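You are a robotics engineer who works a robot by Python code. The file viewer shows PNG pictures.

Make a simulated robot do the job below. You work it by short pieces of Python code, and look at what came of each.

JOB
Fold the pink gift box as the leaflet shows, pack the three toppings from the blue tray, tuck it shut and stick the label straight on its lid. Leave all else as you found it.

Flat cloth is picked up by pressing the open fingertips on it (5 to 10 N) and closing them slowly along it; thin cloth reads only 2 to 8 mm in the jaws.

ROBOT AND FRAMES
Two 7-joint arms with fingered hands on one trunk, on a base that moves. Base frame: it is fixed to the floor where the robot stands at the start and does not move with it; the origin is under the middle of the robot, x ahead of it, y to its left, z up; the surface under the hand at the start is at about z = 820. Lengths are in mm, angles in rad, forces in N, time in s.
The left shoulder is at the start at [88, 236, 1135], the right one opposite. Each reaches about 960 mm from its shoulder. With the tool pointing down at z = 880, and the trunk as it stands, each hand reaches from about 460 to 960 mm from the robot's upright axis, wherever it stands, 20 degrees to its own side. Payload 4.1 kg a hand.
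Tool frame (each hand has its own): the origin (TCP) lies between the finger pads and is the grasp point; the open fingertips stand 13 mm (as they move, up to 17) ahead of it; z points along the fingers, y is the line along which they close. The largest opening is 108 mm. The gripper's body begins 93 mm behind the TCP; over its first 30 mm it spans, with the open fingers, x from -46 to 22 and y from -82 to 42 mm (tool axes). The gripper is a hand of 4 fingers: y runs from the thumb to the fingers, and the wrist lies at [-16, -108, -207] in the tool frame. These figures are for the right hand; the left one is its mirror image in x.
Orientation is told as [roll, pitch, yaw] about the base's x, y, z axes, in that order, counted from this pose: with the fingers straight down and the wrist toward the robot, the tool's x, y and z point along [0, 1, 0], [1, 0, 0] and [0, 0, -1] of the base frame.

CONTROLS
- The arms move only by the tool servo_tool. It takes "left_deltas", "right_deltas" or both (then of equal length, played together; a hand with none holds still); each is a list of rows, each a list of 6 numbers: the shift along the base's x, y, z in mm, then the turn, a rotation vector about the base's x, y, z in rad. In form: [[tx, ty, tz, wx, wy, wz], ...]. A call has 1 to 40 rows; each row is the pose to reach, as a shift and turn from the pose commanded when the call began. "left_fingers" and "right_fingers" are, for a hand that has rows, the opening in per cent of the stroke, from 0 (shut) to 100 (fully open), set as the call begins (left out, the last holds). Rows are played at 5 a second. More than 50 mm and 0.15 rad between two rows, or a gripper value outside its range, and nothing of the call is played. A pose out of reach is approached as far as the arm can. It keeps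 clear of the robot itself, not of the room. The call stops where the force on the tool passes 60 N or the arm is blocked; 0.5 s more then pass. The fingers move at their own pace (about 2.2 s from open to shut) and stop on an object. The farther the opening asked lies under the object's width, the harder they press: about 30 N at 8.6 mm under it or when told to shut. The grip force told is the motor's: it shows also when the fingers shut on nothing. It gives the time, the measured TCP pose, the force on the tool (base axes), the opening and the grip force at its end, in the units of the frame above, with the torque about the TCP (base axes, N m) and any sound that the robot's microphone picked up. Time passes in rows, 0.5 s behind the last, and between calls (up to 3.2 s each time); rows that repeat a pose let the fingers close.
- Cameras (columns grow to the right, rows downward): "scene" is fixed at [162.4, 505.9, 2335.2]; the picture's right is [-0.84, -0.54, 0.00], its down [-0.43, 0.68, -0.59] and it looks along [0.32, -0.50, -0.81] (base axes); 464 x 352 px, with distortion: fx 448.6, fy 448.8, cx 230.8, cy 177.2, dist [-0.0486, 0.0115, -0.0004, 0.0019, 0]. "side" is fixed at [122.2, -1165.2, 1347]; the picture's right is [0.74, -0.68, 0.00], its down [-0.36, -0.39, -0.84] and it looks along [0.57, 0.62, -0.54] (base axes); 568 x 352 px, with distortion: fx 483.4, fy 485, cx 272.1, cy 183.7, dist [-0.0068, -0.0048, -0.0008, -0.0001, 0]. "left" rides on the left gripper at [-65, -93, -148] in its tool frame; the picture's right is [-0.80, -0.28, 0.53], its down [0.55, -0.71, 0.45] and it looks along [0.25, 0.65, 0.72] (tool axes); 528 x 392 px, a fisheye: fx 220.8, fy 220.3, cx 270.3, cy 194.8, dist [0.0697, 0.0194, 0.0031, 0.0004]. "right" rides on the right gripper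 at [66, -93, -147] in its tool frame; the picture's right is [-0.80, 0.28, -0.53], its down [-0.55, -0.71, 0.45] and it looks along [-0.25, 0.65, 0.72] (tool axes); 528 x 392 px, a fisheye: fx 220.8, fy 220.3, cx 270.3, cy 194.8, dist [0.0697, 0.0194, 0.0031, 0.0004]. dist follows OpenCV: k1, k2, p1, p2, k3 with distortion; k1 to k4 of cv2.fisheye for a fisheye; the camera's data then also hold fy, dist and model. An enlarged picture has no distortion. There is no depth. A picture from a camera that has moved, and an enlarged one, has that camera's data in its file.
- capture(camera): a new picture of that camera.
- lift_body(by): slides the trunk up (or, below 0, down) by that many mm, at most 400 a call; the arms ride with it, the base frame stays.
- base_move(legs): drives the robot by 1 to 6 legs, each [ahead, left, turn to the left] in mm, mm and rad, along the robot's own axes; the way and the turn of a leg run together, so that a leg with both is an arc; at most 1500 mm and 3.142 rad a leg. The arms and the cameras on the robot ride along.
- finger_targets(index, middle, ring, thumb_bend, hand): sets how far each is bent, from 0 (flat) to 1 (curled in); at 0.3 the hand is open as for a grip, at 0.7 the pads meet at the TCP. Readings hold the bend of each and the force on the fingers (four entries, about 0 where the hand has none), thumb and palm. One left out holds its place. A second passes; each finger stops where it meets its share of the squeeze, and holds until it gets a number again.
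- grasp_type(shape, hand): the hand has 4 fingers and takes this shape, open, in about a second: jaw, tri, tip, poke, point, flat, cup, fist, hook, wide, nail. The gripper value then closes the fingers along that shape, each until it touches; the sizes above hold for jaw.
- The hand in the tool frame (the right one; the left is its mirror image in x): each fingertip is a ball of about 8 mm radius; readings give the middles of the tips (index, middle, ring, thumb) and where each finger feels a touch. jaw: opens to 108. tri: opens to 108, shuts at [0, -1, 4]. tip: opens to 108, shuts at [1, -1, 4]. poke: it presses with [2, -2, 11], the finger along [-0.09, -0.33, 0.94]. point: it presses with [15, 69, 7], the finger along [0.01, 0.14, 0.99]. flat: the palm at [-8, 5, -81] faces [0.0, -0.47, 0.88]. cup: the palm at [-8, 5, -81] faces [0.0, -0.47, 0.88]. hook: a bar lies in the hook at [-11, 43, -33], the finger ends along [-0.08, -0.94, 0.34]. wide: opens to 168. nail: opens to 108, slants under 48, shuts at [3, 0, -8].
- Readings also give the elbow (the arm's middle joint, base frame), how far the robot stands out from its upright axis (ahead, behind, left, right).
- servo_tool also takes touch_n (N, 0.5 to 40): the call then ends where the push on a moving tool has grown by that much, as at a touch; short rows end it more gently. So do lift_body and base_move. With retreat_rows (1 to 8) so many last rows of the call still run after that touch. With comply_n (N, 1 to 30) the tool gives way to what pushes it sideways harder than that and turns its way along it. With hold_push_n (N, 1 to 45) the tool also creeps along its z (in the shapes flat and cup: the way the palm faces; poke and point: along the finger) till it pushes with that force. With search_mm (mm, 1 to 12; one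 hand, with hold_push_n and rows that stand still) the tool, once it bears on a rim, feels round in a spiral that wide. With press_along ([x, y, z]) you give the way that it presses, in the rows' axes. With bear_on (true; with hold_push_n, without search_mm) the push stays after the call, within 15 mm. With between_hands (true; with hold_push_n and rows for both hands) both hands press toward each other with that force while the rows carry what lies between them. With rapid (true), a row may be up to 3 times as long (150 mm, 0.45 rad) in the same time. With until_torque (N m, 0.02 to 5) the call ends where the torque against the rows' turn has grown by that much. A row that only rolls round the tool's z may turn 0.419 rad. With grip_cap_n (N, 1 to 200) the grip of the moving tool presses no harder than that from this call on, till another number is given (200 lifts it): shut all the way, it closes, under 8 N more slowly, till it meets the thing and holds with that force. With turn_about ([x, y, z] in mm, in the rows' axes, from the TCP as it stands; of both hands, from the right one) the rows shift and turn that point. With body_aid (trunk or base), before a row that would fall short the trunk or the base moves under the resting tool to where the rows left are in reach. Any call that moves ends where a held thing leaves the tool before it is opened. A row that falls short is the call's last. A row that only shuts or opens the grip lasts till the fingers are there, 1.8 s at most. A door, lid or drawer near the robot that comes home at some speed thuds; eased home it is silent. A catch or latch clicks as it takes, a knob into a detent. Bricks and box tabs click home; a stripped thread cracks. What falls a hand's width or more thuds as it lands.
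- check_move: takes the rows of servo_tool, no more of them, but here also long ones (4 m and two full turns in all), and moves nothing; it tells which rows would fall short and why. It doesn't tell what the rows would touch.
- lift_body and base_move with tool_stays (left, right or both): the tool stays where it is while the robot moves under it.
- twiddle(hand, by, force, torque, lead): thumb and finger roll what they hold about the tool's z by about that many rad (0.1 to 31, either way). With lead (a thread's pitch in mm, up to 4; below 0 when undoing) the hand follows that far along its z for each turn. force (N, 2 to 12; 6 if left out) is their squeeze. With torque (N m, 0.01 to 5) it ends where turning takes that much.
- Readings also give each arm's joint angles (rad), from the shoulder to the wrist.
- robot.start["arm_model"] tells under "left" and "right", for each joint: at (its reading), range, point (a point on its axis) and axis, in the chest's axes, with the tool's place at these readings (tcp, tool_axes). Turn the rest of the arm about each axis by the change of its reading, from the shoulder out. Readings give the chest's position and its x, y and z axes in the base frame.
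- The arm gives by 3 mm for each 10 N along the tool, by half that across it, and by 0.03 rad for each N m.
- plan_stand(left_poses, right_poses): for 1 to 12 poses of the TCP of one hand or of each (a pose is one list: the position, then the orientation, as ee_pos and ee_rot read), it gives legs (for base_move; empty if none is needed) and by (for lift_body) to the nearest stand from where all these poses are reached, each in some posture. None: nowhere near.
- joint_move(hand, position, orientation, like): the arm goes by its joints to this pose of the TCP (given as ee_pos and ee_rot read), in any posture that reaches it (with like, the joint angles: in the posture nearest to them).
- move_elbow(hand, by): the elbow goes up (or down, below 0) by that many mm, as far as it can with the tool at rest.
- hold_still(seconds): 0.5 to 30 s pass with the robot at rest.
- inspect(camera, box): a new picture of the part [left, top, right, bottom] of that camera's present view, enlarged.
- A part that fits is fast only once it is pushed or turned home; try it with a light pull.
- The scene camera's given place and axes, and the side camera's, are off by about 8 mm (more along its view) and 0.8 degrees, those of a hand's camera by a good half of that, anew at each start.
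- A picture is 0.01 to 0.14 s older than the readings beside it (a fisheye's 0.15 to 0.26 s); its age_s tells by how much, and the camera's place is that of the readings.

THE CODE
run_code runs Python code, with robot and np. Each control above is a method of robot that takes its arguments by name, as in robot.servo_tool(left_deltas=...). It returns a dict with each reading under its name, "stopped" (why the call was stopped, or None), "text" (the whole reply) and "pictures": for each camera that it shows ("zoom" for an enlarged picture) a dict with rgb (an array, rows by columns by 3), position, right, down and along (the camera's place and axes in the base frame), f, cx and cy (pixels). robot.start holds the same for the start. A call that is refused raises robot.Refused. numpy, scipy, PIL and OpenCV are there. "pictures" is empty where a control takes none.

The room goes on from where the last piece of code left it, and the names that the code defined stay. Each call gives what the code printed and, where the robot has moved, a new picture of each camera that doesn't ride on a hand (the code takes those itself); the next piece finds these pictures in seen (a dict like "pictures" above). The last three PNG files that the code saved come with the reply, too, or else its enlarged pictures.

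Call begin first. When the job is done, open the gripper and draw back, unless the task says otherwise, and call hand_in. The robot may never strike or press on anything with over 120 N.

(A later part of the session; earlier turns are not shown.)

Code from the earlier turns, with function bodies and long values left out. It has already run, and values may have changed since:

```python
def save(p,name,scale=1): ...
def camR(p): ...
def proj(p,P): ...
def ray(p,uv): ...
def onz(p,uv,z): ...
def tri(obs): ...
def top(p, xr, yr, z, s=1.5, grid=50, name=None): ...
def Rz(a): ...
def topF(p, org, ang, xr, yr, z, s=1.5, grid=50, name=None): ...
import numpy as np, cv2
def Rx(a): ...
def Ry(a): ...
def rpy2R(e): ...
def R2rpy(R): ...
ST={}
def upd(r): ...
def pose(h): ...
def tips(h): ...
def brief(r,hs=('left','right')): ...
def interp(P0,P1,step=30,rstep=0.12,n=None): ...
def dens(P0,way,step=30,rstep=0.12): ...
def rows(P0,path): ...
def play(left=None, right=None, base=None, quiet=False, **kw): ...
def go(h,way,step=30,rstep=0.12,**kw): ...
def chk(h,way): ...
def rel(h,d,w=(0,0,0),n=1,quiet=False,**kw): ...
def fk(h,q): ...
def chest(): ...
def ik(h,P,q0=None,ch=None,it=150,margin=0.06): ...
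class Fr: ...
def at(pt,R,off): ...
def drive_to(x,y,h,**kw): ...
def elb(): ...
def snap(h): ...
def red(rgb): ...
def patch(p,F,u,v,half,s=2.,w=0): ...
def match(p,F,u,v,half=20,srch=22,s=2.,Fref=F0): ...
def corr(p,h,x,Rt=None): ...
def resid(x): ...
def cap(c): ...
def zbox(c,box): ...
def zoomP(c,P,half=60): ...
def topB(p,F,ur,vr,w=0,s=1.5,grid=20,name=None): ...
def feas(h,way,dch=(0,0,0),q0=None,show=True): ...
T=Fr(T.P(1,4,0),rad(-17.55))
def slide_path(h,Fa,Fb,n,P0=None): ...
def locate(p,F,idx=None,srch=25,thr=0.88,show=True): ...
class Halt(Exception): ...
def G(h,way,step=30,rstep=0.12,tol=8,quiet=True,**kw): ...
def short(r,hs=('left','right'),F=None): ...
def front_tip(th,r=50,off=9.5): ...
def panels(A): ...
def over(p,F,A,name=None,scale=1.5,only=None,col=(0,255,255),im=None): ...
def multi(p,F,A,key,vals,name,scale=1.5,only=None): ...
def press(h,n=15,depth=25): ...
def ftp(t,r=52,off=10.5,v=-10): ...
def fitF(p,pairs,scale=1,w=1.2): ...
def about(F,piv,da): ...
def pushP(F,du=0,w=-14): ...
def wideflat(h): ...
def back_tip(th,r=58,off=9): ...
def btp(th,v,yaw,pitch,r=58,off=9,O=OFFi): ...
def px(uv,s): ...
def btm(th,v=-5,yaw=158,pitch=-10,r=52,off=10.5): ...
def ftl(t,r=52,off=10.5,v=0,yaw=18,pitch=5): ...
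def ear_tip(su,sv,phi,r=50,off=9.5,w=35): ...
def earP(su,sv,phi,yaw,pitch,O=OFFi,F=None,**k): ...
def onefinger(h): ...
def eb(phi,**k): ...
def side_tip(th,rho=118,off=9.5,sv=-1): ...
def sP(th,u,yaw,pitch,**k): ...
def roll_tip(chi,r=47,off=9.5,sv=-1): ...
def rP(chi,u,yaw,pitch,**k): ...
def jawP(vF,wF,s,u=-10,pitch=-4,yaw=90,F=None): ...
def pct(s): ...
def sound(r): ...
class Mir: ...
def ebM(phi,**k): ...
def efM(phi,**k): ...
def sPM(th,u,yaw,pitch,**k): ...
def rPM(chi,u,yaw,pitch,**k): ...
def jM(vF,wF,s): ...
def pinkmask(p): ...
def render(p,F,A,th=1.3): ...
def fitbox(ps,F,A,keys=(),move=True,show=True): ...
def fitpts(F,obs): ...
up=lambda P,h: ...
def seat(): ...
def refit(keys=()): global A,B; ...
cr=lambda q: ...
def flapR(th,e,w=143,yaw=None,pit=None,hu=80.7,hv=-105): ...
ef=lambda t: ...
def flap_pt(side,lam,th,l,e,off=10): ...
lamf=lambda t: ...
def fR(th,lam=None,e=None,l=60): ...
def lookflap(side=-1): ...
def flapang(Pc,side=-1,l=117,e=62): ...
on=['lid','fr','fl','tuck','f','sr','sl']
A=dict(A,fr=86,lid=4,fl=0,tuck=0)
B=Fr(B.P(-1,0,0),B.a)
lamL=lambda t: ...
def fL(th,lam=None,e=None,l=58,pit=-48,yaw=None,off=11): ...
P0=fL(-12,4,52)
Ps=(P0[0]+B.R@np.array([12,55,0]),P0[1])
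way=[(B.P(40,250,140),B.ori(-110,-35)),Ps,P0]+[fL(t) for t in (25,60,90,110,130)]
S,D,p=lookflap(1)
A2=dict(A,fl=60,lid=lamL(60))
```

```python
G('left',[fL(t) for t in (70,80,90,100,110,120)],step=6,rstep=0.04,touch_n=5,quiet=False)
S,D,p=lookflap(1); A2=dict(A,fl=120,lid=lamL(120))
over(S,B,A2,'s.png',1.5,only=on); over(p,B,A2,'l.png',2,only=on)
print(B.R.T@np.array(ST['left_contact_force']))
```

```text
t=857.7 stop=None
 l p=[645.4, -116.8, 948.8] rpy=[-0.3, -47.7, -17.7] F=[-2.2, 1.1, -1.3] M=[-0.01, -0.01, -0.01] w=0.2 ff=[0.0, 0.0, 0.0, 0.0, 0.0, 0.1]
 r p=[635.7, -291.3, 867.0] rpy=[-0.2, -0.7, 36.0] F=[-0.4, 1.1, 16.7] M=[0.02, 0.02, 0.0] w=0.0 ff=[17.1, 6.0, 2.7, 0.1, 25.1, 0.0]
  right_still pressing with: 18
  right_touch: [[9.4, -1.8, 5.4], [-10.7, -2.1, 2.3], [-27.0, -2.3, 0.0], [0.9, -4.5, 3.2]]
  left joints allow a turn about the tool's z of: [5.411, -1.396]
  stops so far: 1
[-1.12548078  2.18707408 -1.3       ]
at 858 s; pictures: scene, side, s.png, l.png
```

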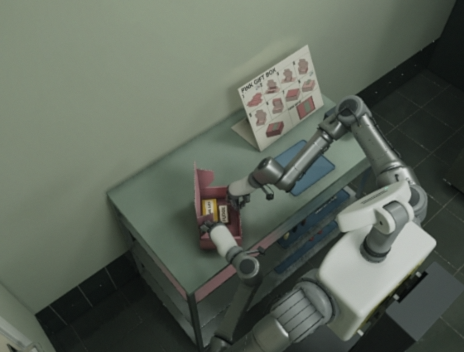

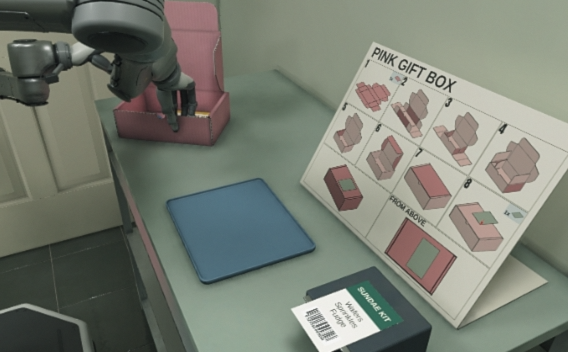

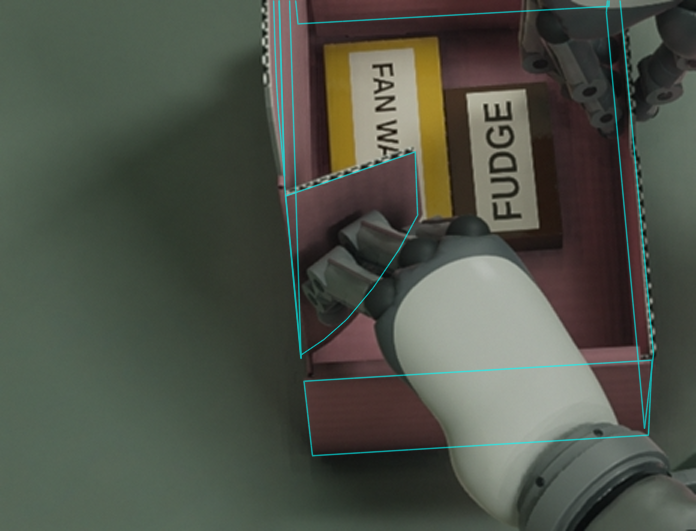

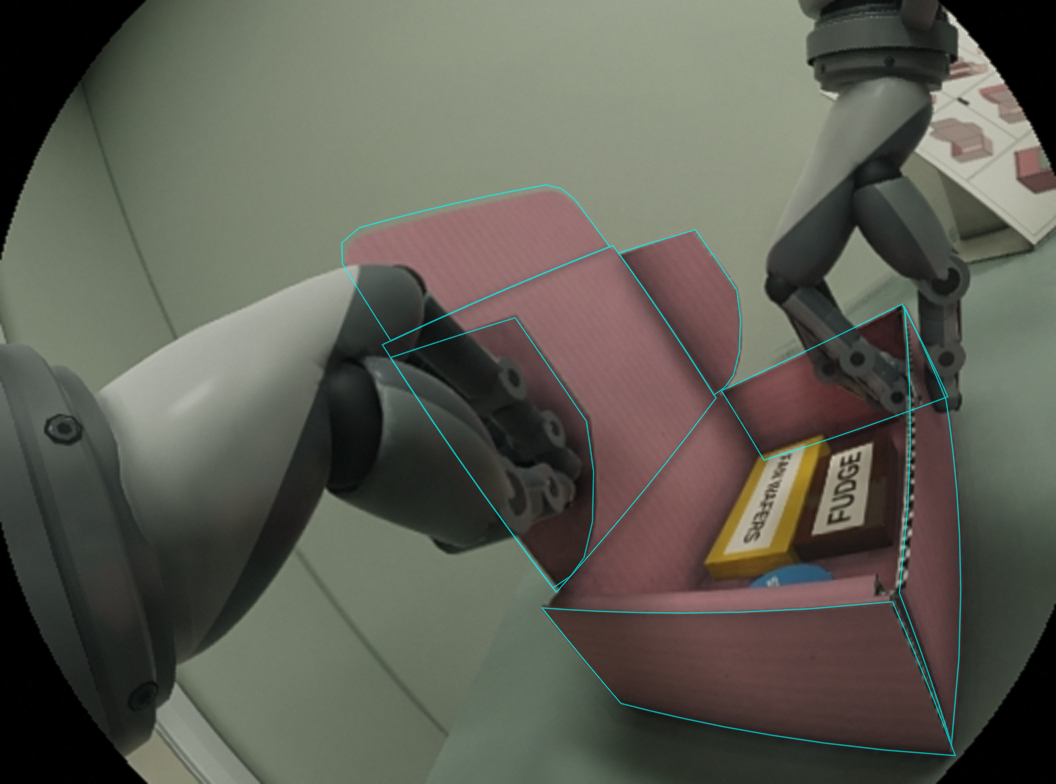

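```python
G('left',[fL(t) for t in (125,130)],step=5,rstep=0.04,touch_n=5,quiet=False)
S0,_,_=lookflap(1); over(S0,B,dict(A,fl=130,lid=1),'s0.png',1.5,only=on)
G('left',[fL(t,3,48,yaw=y) for t,y in ((120,-52),(105,-58),(90,-64),(72,-70))],step=10,rstep=0.05)
p_,R_=pose('left'); G('left',[(p_+B.R@np.array([-10,50,0]),B.ori(-76,-48))],step=15,rstep=0.05)
S,D,p=lookflap(1); A2=dict(A,fl=87,lid=3)
over(S,B,A2,'s.png',1.5,only=on); over(p,B,A2,'l.png',2,only=on)
```

```text
t=859.0 stop=None
 l p=[651.3, -121.8, 949.5] rpy=[0.2, -47.9, -12.0] F=[-2.4, 0.8, -1.3] M=[0.02, 0.04, -0.01] w=0.2 ff=[0.0, 0.1, 0.1, 0.0, 0.1, 0.1]
 r p=[635.8, -291.2, 866.9] rpy=[-0.1, -0.7, 36.1] F=[0.4, 0.4, 16.7] M=[-0.01, 0.03, 0.01] w=0.0 ff=[16.6, 6.5, 2.9, 0.1, 24.7, 0.0]
  right_still pressing with: 18
  right_touch: [[8.4, -1.2, 5.5], [-9.7, -2.0, 2.5], [-26.7, -2.4, 0.1], [1.4, -4.1, 2.7]]
  left joints allow a turn about the tool's z of: [5.585, -1.396]
  stops so far: 1
at 863 s; pictures: scene, side, s0.png, s.png, l.png
```

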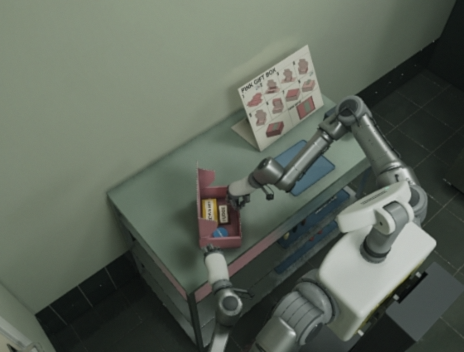

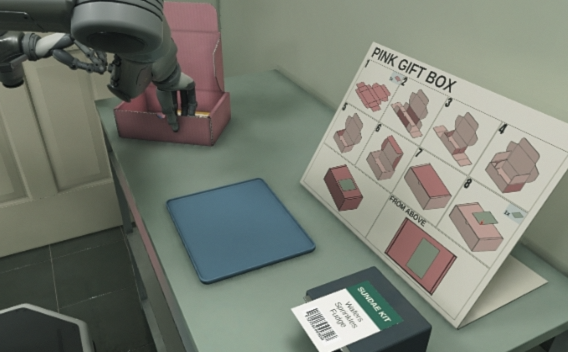

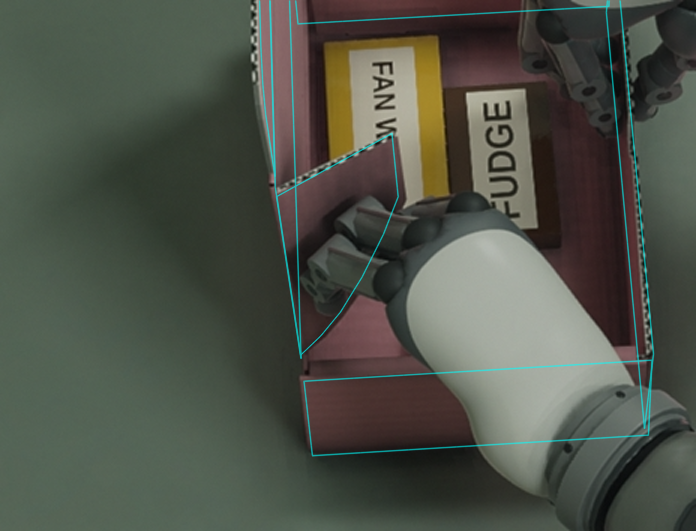

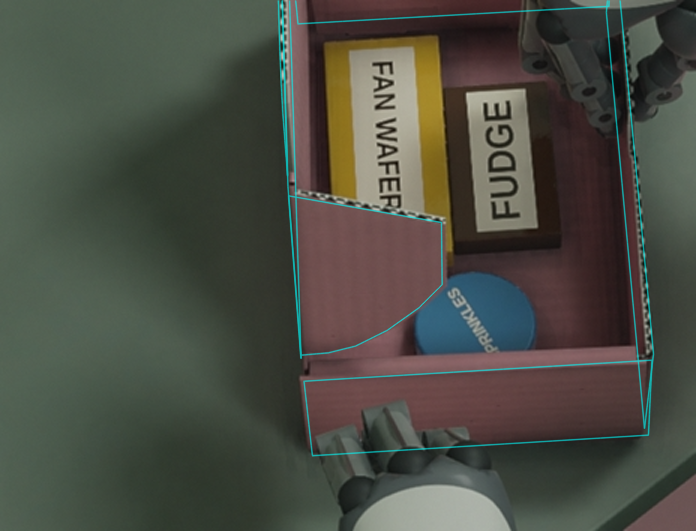

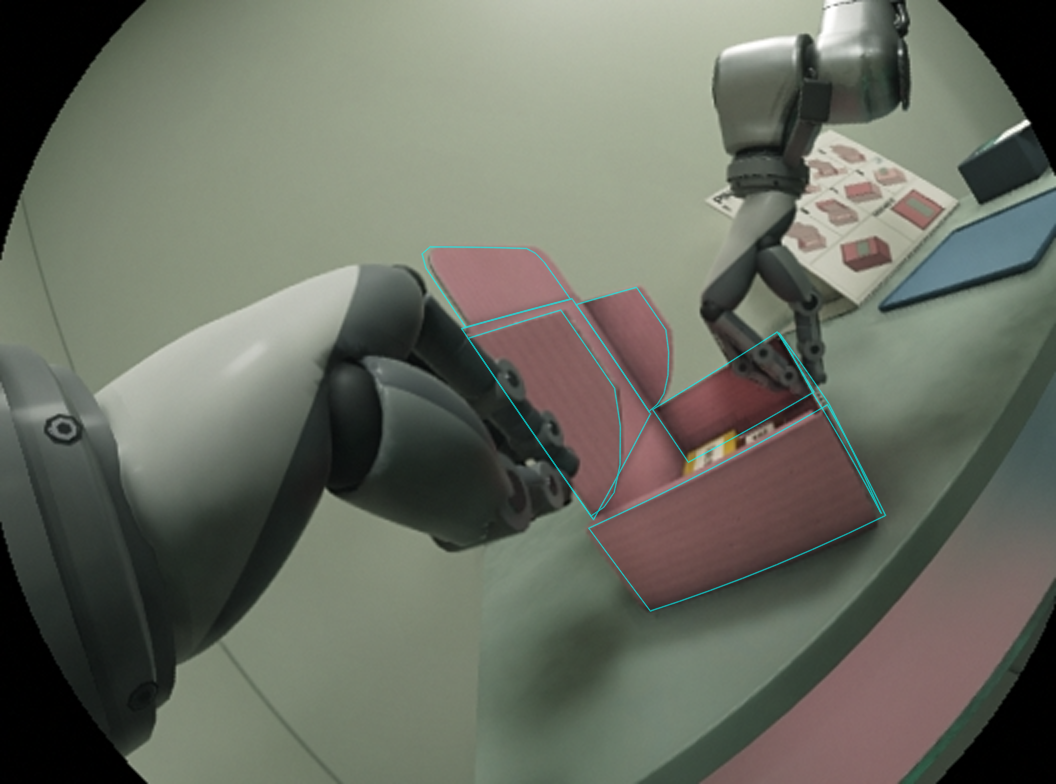

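```python
A=dict(A,fl=86.5,fr=86.5,lid=3.5,tuck=0)
r=rel('right',(0,0,3),n=2,quiet=True)
r=rel('right',(0,0,0),n=5,right_fingers=26,quiet=True)
p_,R_=pose('right'); G('right',[(p_+np.array([0,0,60]),R_),(B.P(-120,-30,170),B.ori(0,-10))],step=20)
G('left',[(B.P(60,230,115),B.ori(-95,-48)),(B.P(125,215,105),B.ori(-105,-45))],step=20,rstep=0.06)
def tuck_pt(lam,phi,s,off=0,v=0):
    a_=np.radians(lam-2); t=np.radians(phi); a=np.array([-np.sin(a_),0,np.cos(a_)]); m=np.array([-np.cos(a_),0,-np.sin(a_)])
    d=np.cos(t)*a+np.sin(t)*m; n=np.sin(t)*a-np.cos(t)*m
    return np.array([77,v,71.5])+146.5*a+s*d+off*n
def tP(phi,lam=3.5,s=46,back=0):
    lag=np.interp(phi,[0,50,106],[-10,0,20]); R=B.ori(0,-(lam-2+phi)+lag)
    return at(B.P(*tuck_pt(lam,phi,s,0,4)),R,np.array([0,0,4.+back]))
way=[(B.P(-40,0,330),B.ori(0,-12)),tP(0,back=45),tP(0)]+[tP(t) for t in (25,50,80,108)]+[tP(68,back=50)]
feas('right',way); chk('right',way)
S,D=refit(())
over(S,B,A,'s.png',1.5,only=on); over(D,B,A,'d.png',1.5,only=on)
p=cap('left'); over(p,B,A,'l.png',2,only=on)
```

```text
r [134.0, -302.0, 330.0] err 0 elbow [-50.0, -746.0, 593.0] wrist [59.0, -432.0, 510.0] q [1.94, 0.98, -1.76, 2.19, 1.01, -0.52, 1.14]
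  r [191.0, -217.0, 312.0] err 0 elbow [-7.0, -654.0, 581.0] wrist [117.0, -346.0, 493.0] q [1.94, 0.71, -1.77, 1.89, 1.1, -0.48, 1.09]
  r [196.0, -210.0, 268.0] err 0 elbow [10.0, -649.0, 542.0] wrist [122.0, -339.0, 449.0] q [1.84, 0.67, -1.76, 1.86, 0.96, -0.5, 1.15]
  r [184.0, -227.0, 263.0] err 0 elbow [5.0, -729.0, 400.0] wrist [79.0, -398.0, 383.0] q [1.4, 0.76, -1.48, 1.99, 0.23, -0.56, 1.4]
  r [174.0, -240.0, 249.0] err 0 elbow [-52.0, -749.0, 234.0] wrist [52.0, -435.0, 293.0] q [0.91, 0.67, -1.15, 1.94, -0.35, -0.43, 1.44]
  r [168.0, -248.0, 226.0] err 0 elbow [-182.0, -653.0, 65.0] wrist [45.0, -444.0, 192.0] q [0.42, 0.28, -0.67, 1.75, -0.79, 0.09, 1.31]
  r [169.0, -247.0, 203.0] err 0 elbow [-255.0, -518.0, 33.0] wrist [60.0, -424.0, 96.0] q [0.23, -0.12, -0.36, 1.49, -0.7, 0.65, 0.88]
  r [144.0, -282.0, 259.0] err 1 elbow [-120.0, -770.0, 164.0] wrist [18.0, -480.0, 256.0] q [0.64, 0.66, -0.93, 1.96, -0.81, -0.23, 1.7]
right check: every row is in reach
right fingertips at the last pose, as now bent (base frame): [[667.0, -213.0, 1096.0], [677.0, -228.0, 1095.0], [685.0, -244.0, 1098.0], [656.0, -232.0, 1057.0]]
T [ 158.2 -269.9    0. ] ang 53.2 {}
at 872 s; pictures: scene, side, s.png, d.png, l.png
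```

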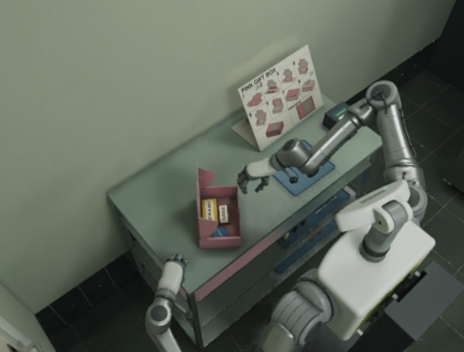

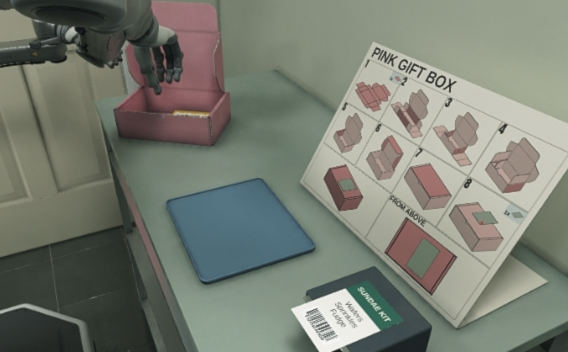

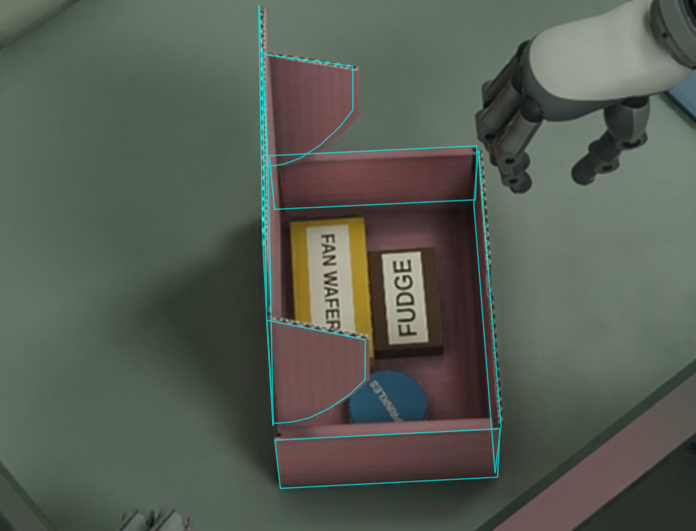

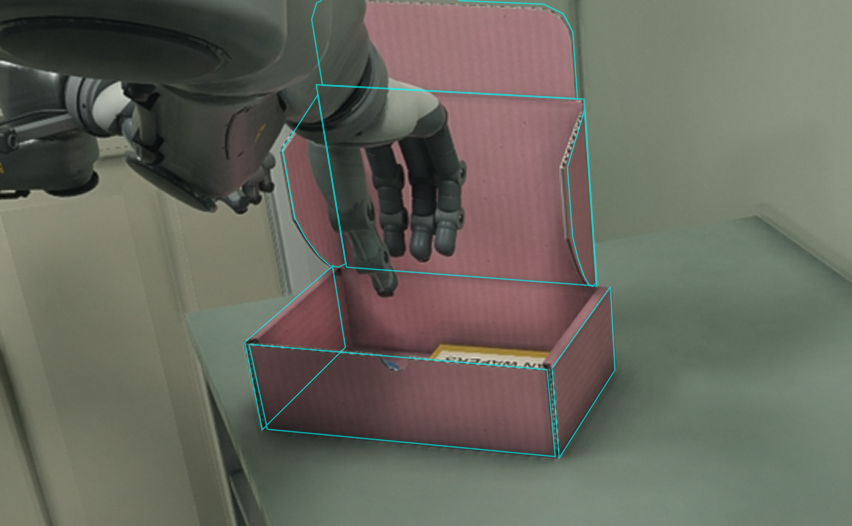

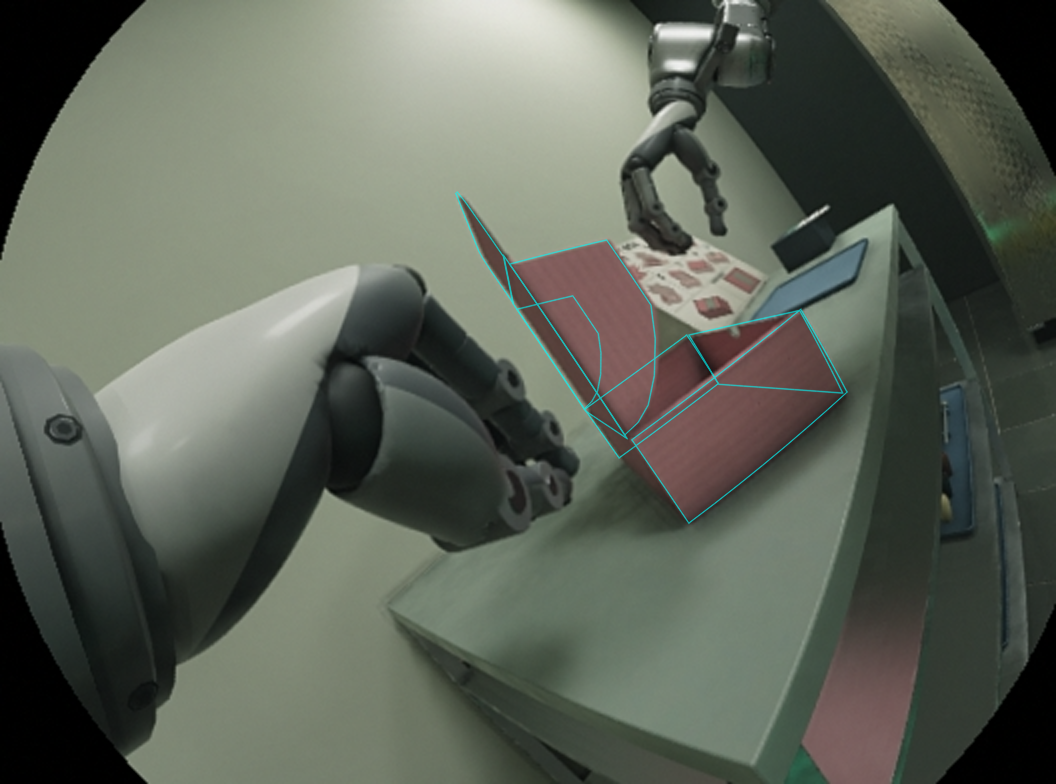

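```python
def tP(phi,lam=None,s=46,back=0):
    lam=np.interp(phi,[0,50,108],[3.5,3,-5]) if lam is None else lam
    lag=np.interp(phi,[0,50,106],[-8,3,24]); R=B.ori(0,-(lam-2+phi)+lag)
    return at(B.P(*tuck_pt(lam,phi,s,0,4)),R,np.array([0,0,4.+back]))
feas('right',[tP(t) for t in (0,25,50,80,108)])
G('right',[(B.P(-60,0,320),B.ori(0,-10)),tP(0,back=52)],step=25,rstep=0.06,right_fingers=35)
G('right',[tP(0)],step=10,touch_n=2,quiet=False)
p=cap('left'); over(p,B,A,'l.png',2,only=on)
S=zoomP('scene',B.P(50,0,220),50); save(S,'s.png',1.5)
print([B.inv(t).round(0) for t in tips('right')])
```

```text
r [198.0, -210.0, 268.0] err 0 elbow [8.0, -640.0, 552.0] wrist [126.0, -333.0, 454.0] q [1.87, 0.65, -1.77, 1.85, 1.04, -0.5, 1.11]
  r [186.0, -226.0, 263.0] err 0 elbow [8.0, -722.0, 421.0] wrist [82.0, -392.0, 392.0] q [1.46, 0.76, -1.52, 1.98, 0.31, -0.57, 1.39]
  r [176.0, -239.0, 250.0] err 0 elbow [-38.0, -750.0, 264.0] wrist [54.0, -430.0, 308.0] q [1.0, 0.7, -1.22, 1.96, -0.27, -0.48, 1.46]
  r [177.0, -238.0, 230.0] err 0 elbow [-118.0, -705.0, 126.0] wrist [50.0, -435.0, 229.0] q [0.62, 0.47, -0.89, 1.8, -0.69, -0.18, 1.44]
  r [182.0, -231.0, 209.0] err 0 elbow [-220.0, -567.0, 40.0] wrist [60.0, -422.0, 150.0] q [0.32, 0.02, -0.48, 1.58, -0.87, 0.35, 1.16]
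t=877.1 stop=None
 l p=[650.7, 31.1, 927.8] rpy=[-0.1, -45.0, -68.7] F=[0.1, 0.4, 0.5] M=[-0.03, -0.02, -0.02] w=0.2 ff=[0.1, 0.0, 0.0, 0.1, 0.1, 0.0]
 r p=[732.2, -174.2, 1088.0] rpy=[0.2, -9.6, 35.4] F=[-0.4, 0.4, -0.3] M=[0.02, 0.0, 0.0] w=36.4 ff=[0.0, 0.1, 0.0, 0.0, 0.0, 0.0]
  right joints allow a turn about the tool's z of: [2.618, -0.175]
  stops so far: 1
[array([ 99.,  12., 269.]), array([ 98.,  -6., 269.]), array([ 98., -24., 272.]), array([ 45.,   3., 261.])]
at 877 s; pictures: scene, side, l.png, s.png
```

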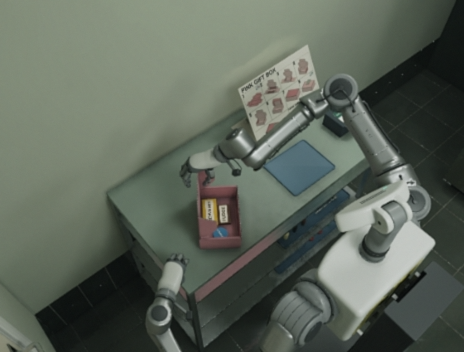

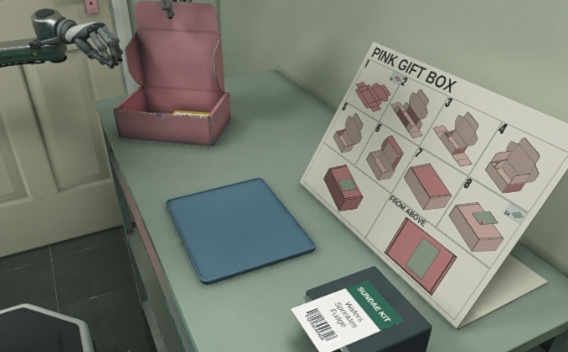

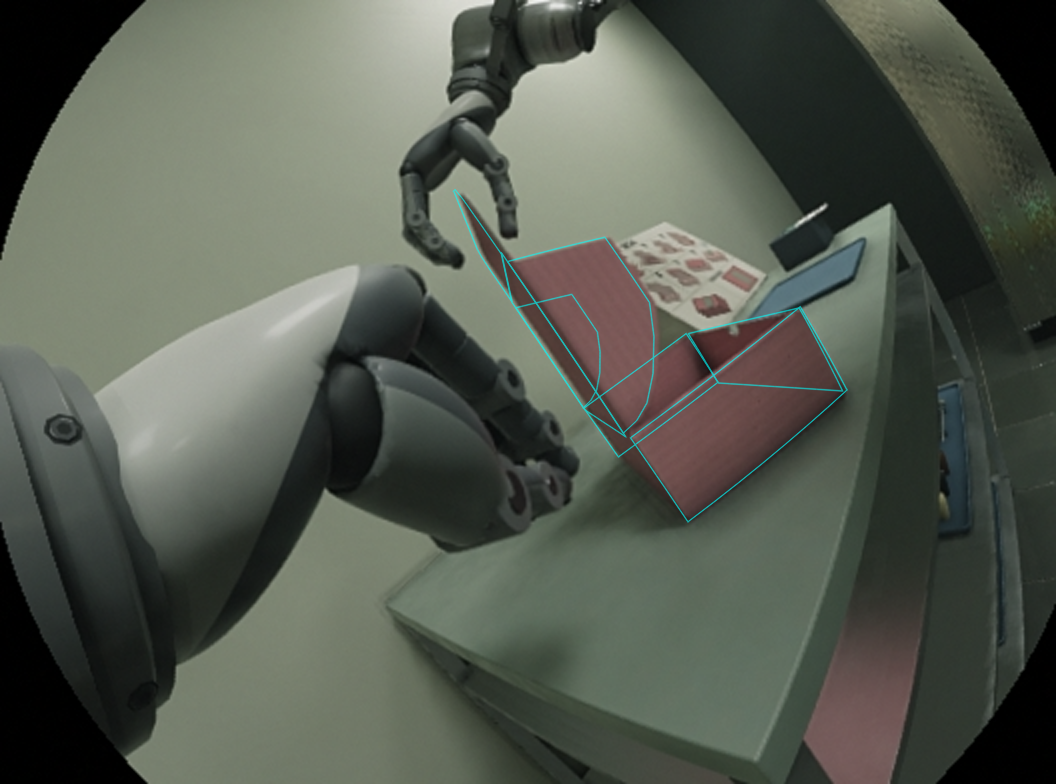

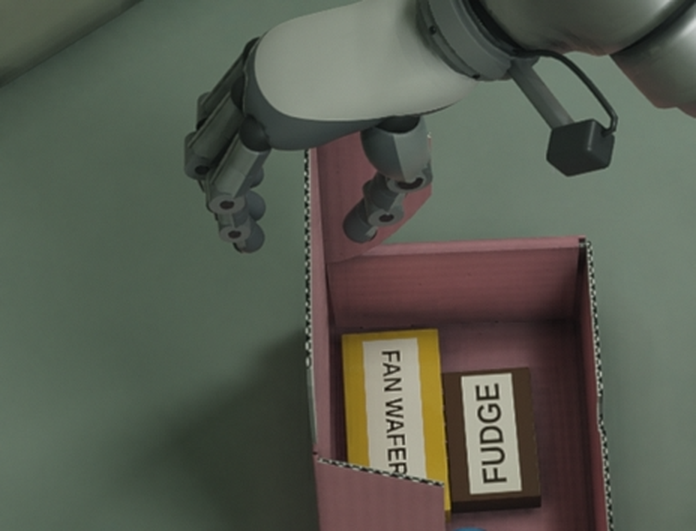

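```python
r=rel('right',(0,0,0),n=7,right_fingers=0,grip_cap_n=18)
G('right',[tP(t) for t in (8,16,25,35,45,55)],step=6,rstep=0.05,touch_n=12,quiet=False)
on2=['lid','tuck','sl','fl']
p=cap('left'); over(p,B,dict(A,tuck=55,lid=2.5),'l.png',2,only=on2)
S=zoomP('scene',B.P(30,0,150),60); over(S,B,dict(A,tuck=55,lid=2.5),'s.png',1.5,only=on2+['f'])
print(B.R.T@np.array(ST['right_contact_force']), T.inv(np.array(ST['right_elbow'])))
```

```text
t=880.4 stop=None
 l p=[650.6, 31.0, 927.9] rpy=[-0.1, -45.0, -68.7] F=[0.5, -0.3, 0.1] M=[0.02, 0.01, 0.01] w=0.2 ff=[0.0, 0.1, 0.0, 0.0, 0.0, 0.0]
 r p=[732.2, -173.7, 1087.6] rpy=[0.1, -9.6, 35.6] F=[0.2, -1.1, -0.3] M=[-0.05, -0.02, 0.08] w=0.0 ff=[7.7, 5.6, 3.7, 0.0, 17.0, 0.1]
  left_mean force: [-0.02, 0.02, 0.04]
  right_mean force: [0.07, -0.19, 0.14]
  right_touch: [[8.9, -0.6, 3.4], [-9.2, -0.9, 4.0], [-28.0, -0.9, -0.4], [0.7, -2.8, 3.5]]
  right joints allow a turn about the tool's z of: [2.618, -0.175]
  stops so far: 1
t=883.8 stop=stopped in row 15 (right hand): the force on the tool changed by as much as was asked; the commanded pose now lies on the row's line, as far along as the tool got
 l p=[651.6, 30.3, 927.3] rpy=[-0.1, -45.0, -68.7] F=[0.3, -0.4, 0.3] M=[0.02, -0.01, -0.01] w=0.2 ff=[0.1, 0.0, 0.0, 0.0, 0.1, 0.0]
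 r p=[706.8, -192.6, 1082.1] rpy=[-0.6, -38.0, 36.1] F=[0.3, -0.5, 3.0] M=[-0.05, 0.04, 0.07] w=0.4 ff=[8.5, 5.7, 3.9, 0.0, 17.8, 0.0]
  right_touch: [[8.8, 3.6, 2.6], [-9.8, 0.2, 2.0], [-27.6, -1.1, -1.6], [0.9, -2.8, 3.2]]
  right joints allow a turn about the tool's z of: [2.094, -5.585]
  stops so far: 1
  stopped in row 15 (right hand): the force on the tool changed by as much as was asked; the commanded pose now lies on the row's line, as far along as the tool got
Traceback (most recent call last):
  File "code144", line 3, in <module>
    G('right',[tP(t) for t in (8,16,25,35,45,55)],step=6,rstep=0.05,touch_n=12,quiet=False)
    ~^^^^^^^^^^^^^^^^^^^^^^^^^^^^^^^^^^^^^^^^^^^^^^^^^^^^^^^^^^^^^^^^^^^^^^^^^^^^^^^^^^^^^^
  File "code27", line 7, in G
    brief(r); raise Halt('off by %.1f'%e)
              ^^^^^^^^^^^^^^^^^^^^^^^^^^^
Halt: off by 16.2
at 884 s; pictures: scene, side
```

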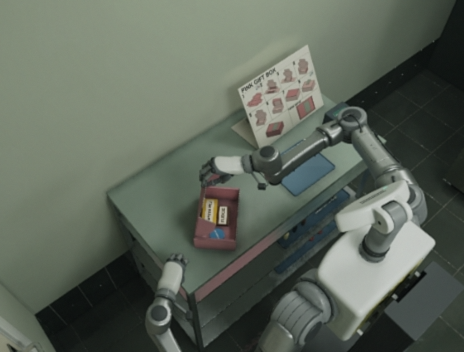

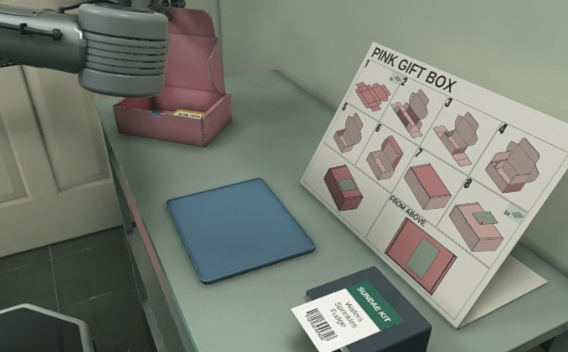

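```python
on2=['lid','tuck','sl','fl','f']
p=cap('left'); 
S=zoomP('scene',B.P(30,0,100),65); D=zoomP('side',B.P(0,0,110),135)
save(p,'l.png',2); save(S,'s.png',1.5); save(D,'d.png',1.5)
print(ST['right_joint angles'], T.inv(np.array(ST['right_elbow'])))
print([B.inv(t).round(0) for t in tips('right')])
```

```text
[1.251, 0.77, -1.377, 2.019, 0.045, -0.572, 1.415] [  -6.7061712  -747.64743946  353.1       ]
[array([ 49.,  13., 263.]), array([ 47.,  -6., 263.]), array([ 44., -23., 266.]), array([ 35.,   6., 255.])]
at 884 s; pictures: l.png, s.png, d.png
```

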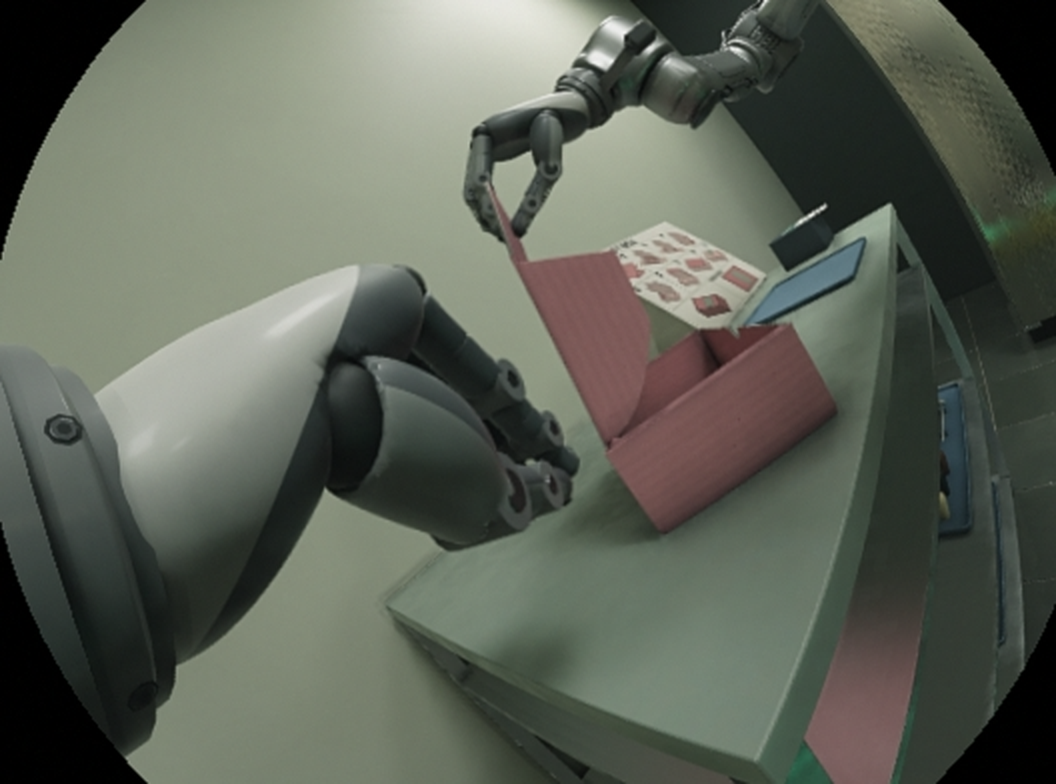

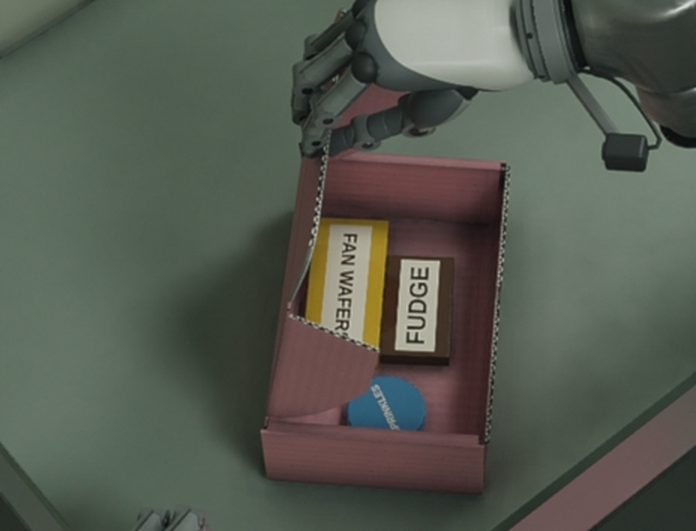

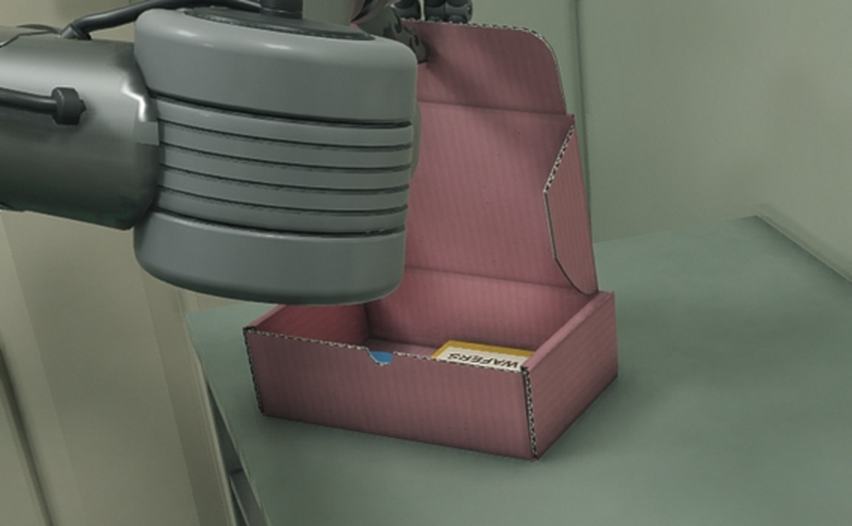

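```python
from scipy.optimize import least_squares
def lid_pt(lam,l,v):
    a_=np.radians(lam-2); return np.array([77-l*np.sin(a_),v,71.5+l*np.cos(a_)])
def fitall(obs,F,x0=(5,5),show=True):
    # obs: (picture, uv, fn(lam,phi)->box point)
    def f(x):
        F2=Fr(F.P(x[0],x[1],0),F.a+np.radians(x[2]))
        return np.concatenate([np.cross(F2.P(*fn(x[3],x[4]))-np.array(p['position']),ray(p,uv)[0]) for p,uv,fn in obs]+[[1e-3*(x[3]-x0[0]),1e-3*(x[4]-x0[1])]])
    s=least_squares(f,[0,0,0,*x0]); x=s.x; F2=Fr(F.P(x[0],x[1],0),F.a+np.radians(x[2]))
    if show: print('T',T.inv(F2.o).round(1),round(np.degrees(F2.a-T.a),1),'lid',x[3].round(1),'tuck',x[4].round(1),'res',np.linalg.norm(s.fun[:-2].reshape(-1,3),axis=1).round(1))
    return F2,x[3],x[4]
K=lambda *q:(lambda a,b:np.array(q,float))
obs=[(S,px((264,478),1.5),K(74.5,118,0)),(S,px((483,493),1.5),K(-73,118,0)),(D,px((262,414),1.5),K(-76,113,0)),(D,px((536,460),1.5),K(-74.5,-117,0)),(D,px((618,375),1.5),K(74.5,-118,0)),
     (p,px((666,533),2),K(74.5,118,0)),(p,px((837,410),2),K(-74,118,0)),
     (D,px((574,114),1.5),lambda a,b:lid_pt(a,146.5,-105)),(p,px((521,262),2),lambda a,b:lid_pt(a,146.5,105)),
     (S,px((299,293),1.5),lambda a,b:tuck_pt(a,b,48,0,100))]
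Bn,lam,phi=fitall(obs[:-1],B)
for ph in (0,8,16):
    im=None
multi(p,Bn,dict(A,lid=lam),'tuck',[0,10,20],'l.png',3,only=['tuck'])
over(S,Bn,dict(A,lid=lam,tuck=8),'s.png',1.5,only=on2)
mid=(tips('right')[0]*0.3+tips('right')[1]*0.2+tips('right')[3]*0.5); q=Bn.inv(mid); cz=lid_pt(lam,146.5,0); print(q,cz,np.hypot(q[0]-cz[0],q[2]-cz[2]),np.degrees(np.arctan2(cz[0]-q[0],q[2]-cz[2]))-(lam-2))
```

```text
T [ 159.3 -264.3    0. ] 45.5 lid 14.0 tuck 5.0 res [4.1 2.8 2.7 2.1 2.5 2.6 0.6 2.2 8.9]
[ 35.62803327   7.78625069 259.11963929] [ 46.46512855   0.         214.7824889 ] 45.64236561524243 1.7048888456408644
at 884 s; pictures: l.png, s.png
```

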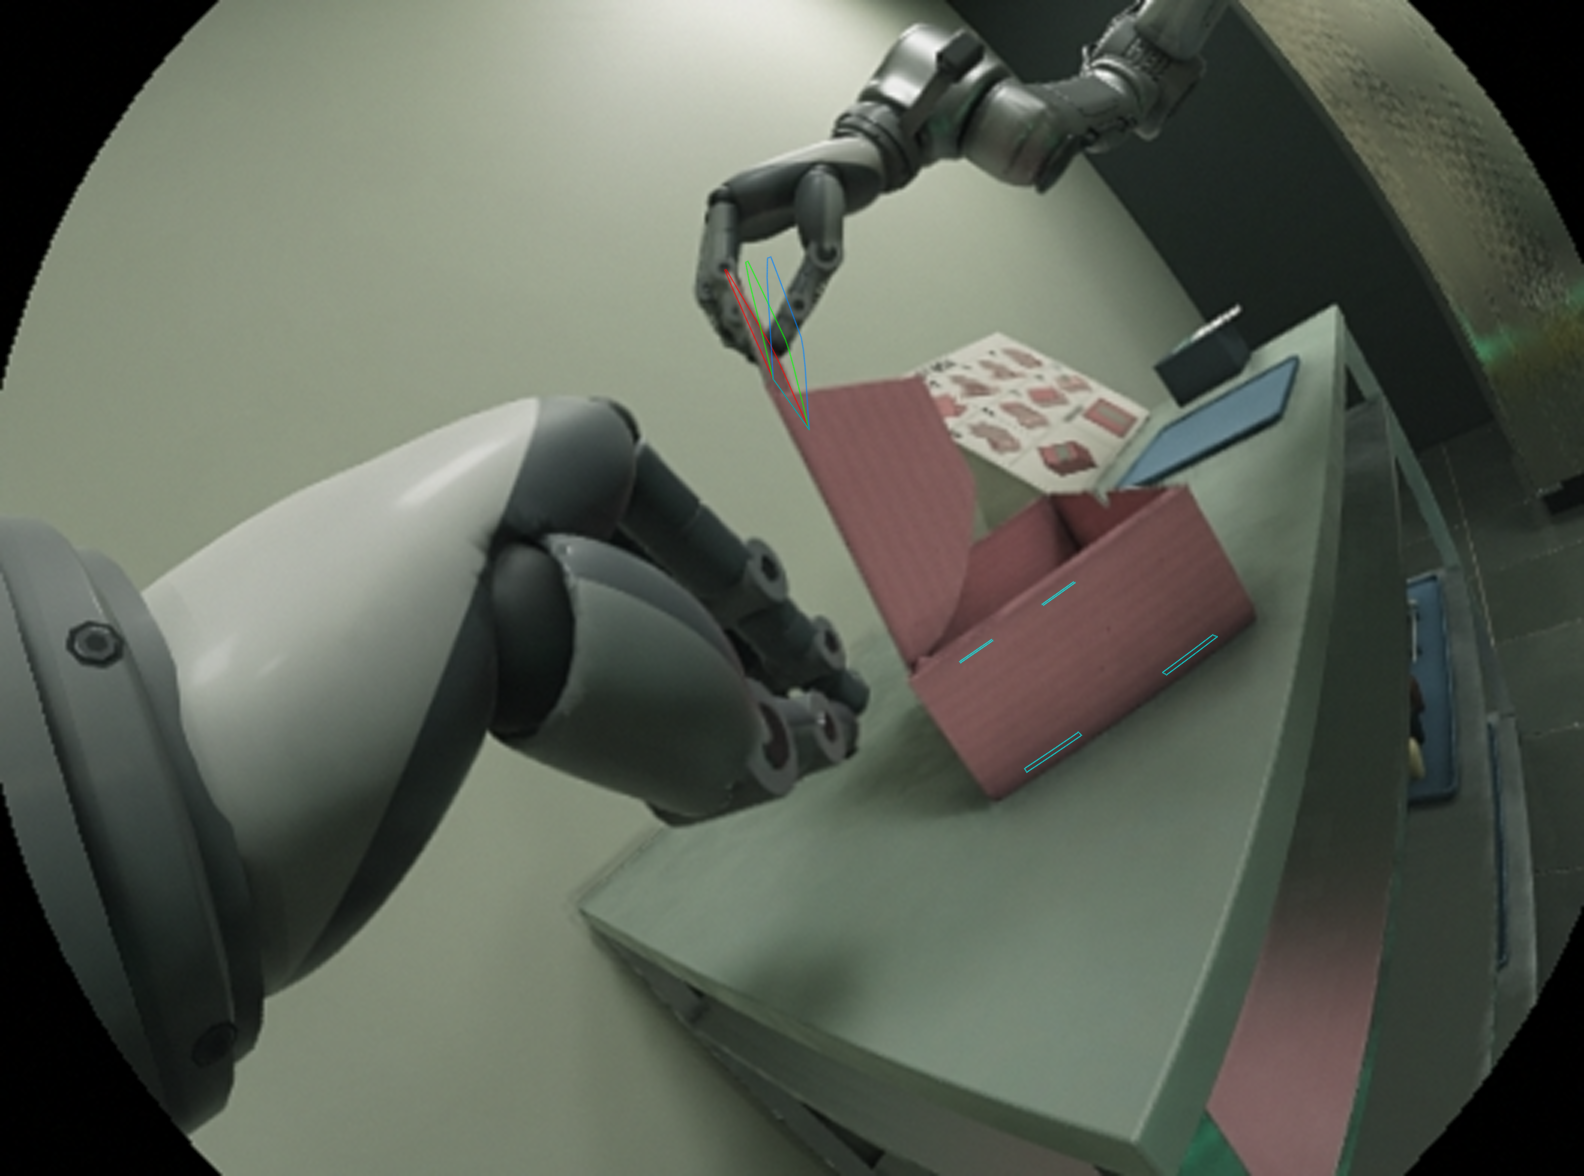

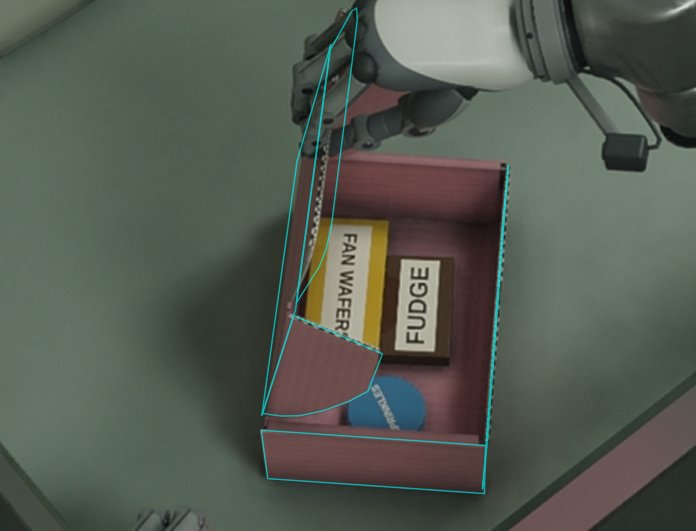

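```python
from scipy.spatial.transform import Rotation as Rot
B=Bn; A=dict(A,lid=13,tuck=3)
p_,R_=pose('right'); midT=R_.T@(mid-p_); print(midT)
def tQ(lam,phi,pit,s=45.5,dl=None,back=0,v=7.8):
    lead=-pit-(lam-2+phi); dl=np.clip(8*lead/23,0,8) if dl is None else dl
    d=tuck_pt(lam,phi,1)-tuck_pt(lam,phi,0)
    R=Rot.from_rotvec(B.R@d*np.radians(dl)).as_matrix()@B.ori(0,pit)
    return at(B.P(*tuck_pt(lam,phi,s,0,v)),R,midT+np.array([0,0,back]))
P=tQ(13,3,-38); print(B.inv(P[0]),B.inv(p_),np.degrees(Rot.from_matrix(P[1]@R_.T).as_rotvec()))
seq=[(8,3,-39),(2,4,-40),(-4,7,-43),(-7,14,-49),(-8,22,-55),(-8,30,-58)]
try:
    G('right',[tQ(*q) for q in seq],step=6,rstep=0.04,touch_n=20,quiet=False)
except Halt as e: print(e)
p=cap('left'); over(p,B,dict(A,lid=-8,tuck=30),'l.png',2,only=on2)
S=zoomP('scene',B.P(30,0,100),65); over(S,B,dict(A,lid=-8,tuck=30),'s.png',1.5,only=on2)
print(B.R.T@np.array(ST['right_contact_force']), T.inv(np.array(ST['right_elbow'])))
```

```text
[ 1.16 -0.86  3.1 ]
[ 36.96930749   6.58514918 262.46931507] [ 34.56001687   6.49319577 262.1       ] [-1.30312533 -0.71991262 -0.01888088]
t=888.2 stop=None
 l p=[651.4, 30.1, 927.4] rpy=[-0.1, -45.0, -68.7] F=[0.0, 0.0, 0.3] M=[0.01, 0.0, 0.02] w=0.2 ff=[0.1, 0.1, 0.0, 0.0, 0.1, 0.1]
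 r p=[751.8, -170.2, 1080.6] rpy=[-5.0, -57.4, 39.6] F=[-0.6, -0.1, 0.4] M=[-0.09, 0.22, -0.01] w=0.6 ff=[14.9, 5.7, 3.1, 0.0, 24.1, 0.0]
  right_touch: [[11.0, 4.9, -0.5], [-9.2, -0.2, 2.4], [-26.1, -2.0, -1.8], [-0.5, -4.3, 5.3]]
  right joints allow a turn about the tool's z of: [1.571, -5.236]
  stops so far: 1
[-0.57684143  0.19301287  0.4       ] [ -49.57615405 -691.35414883  191.5       ]
at 888 s; pictures: scene, side, l.png, s.png
```

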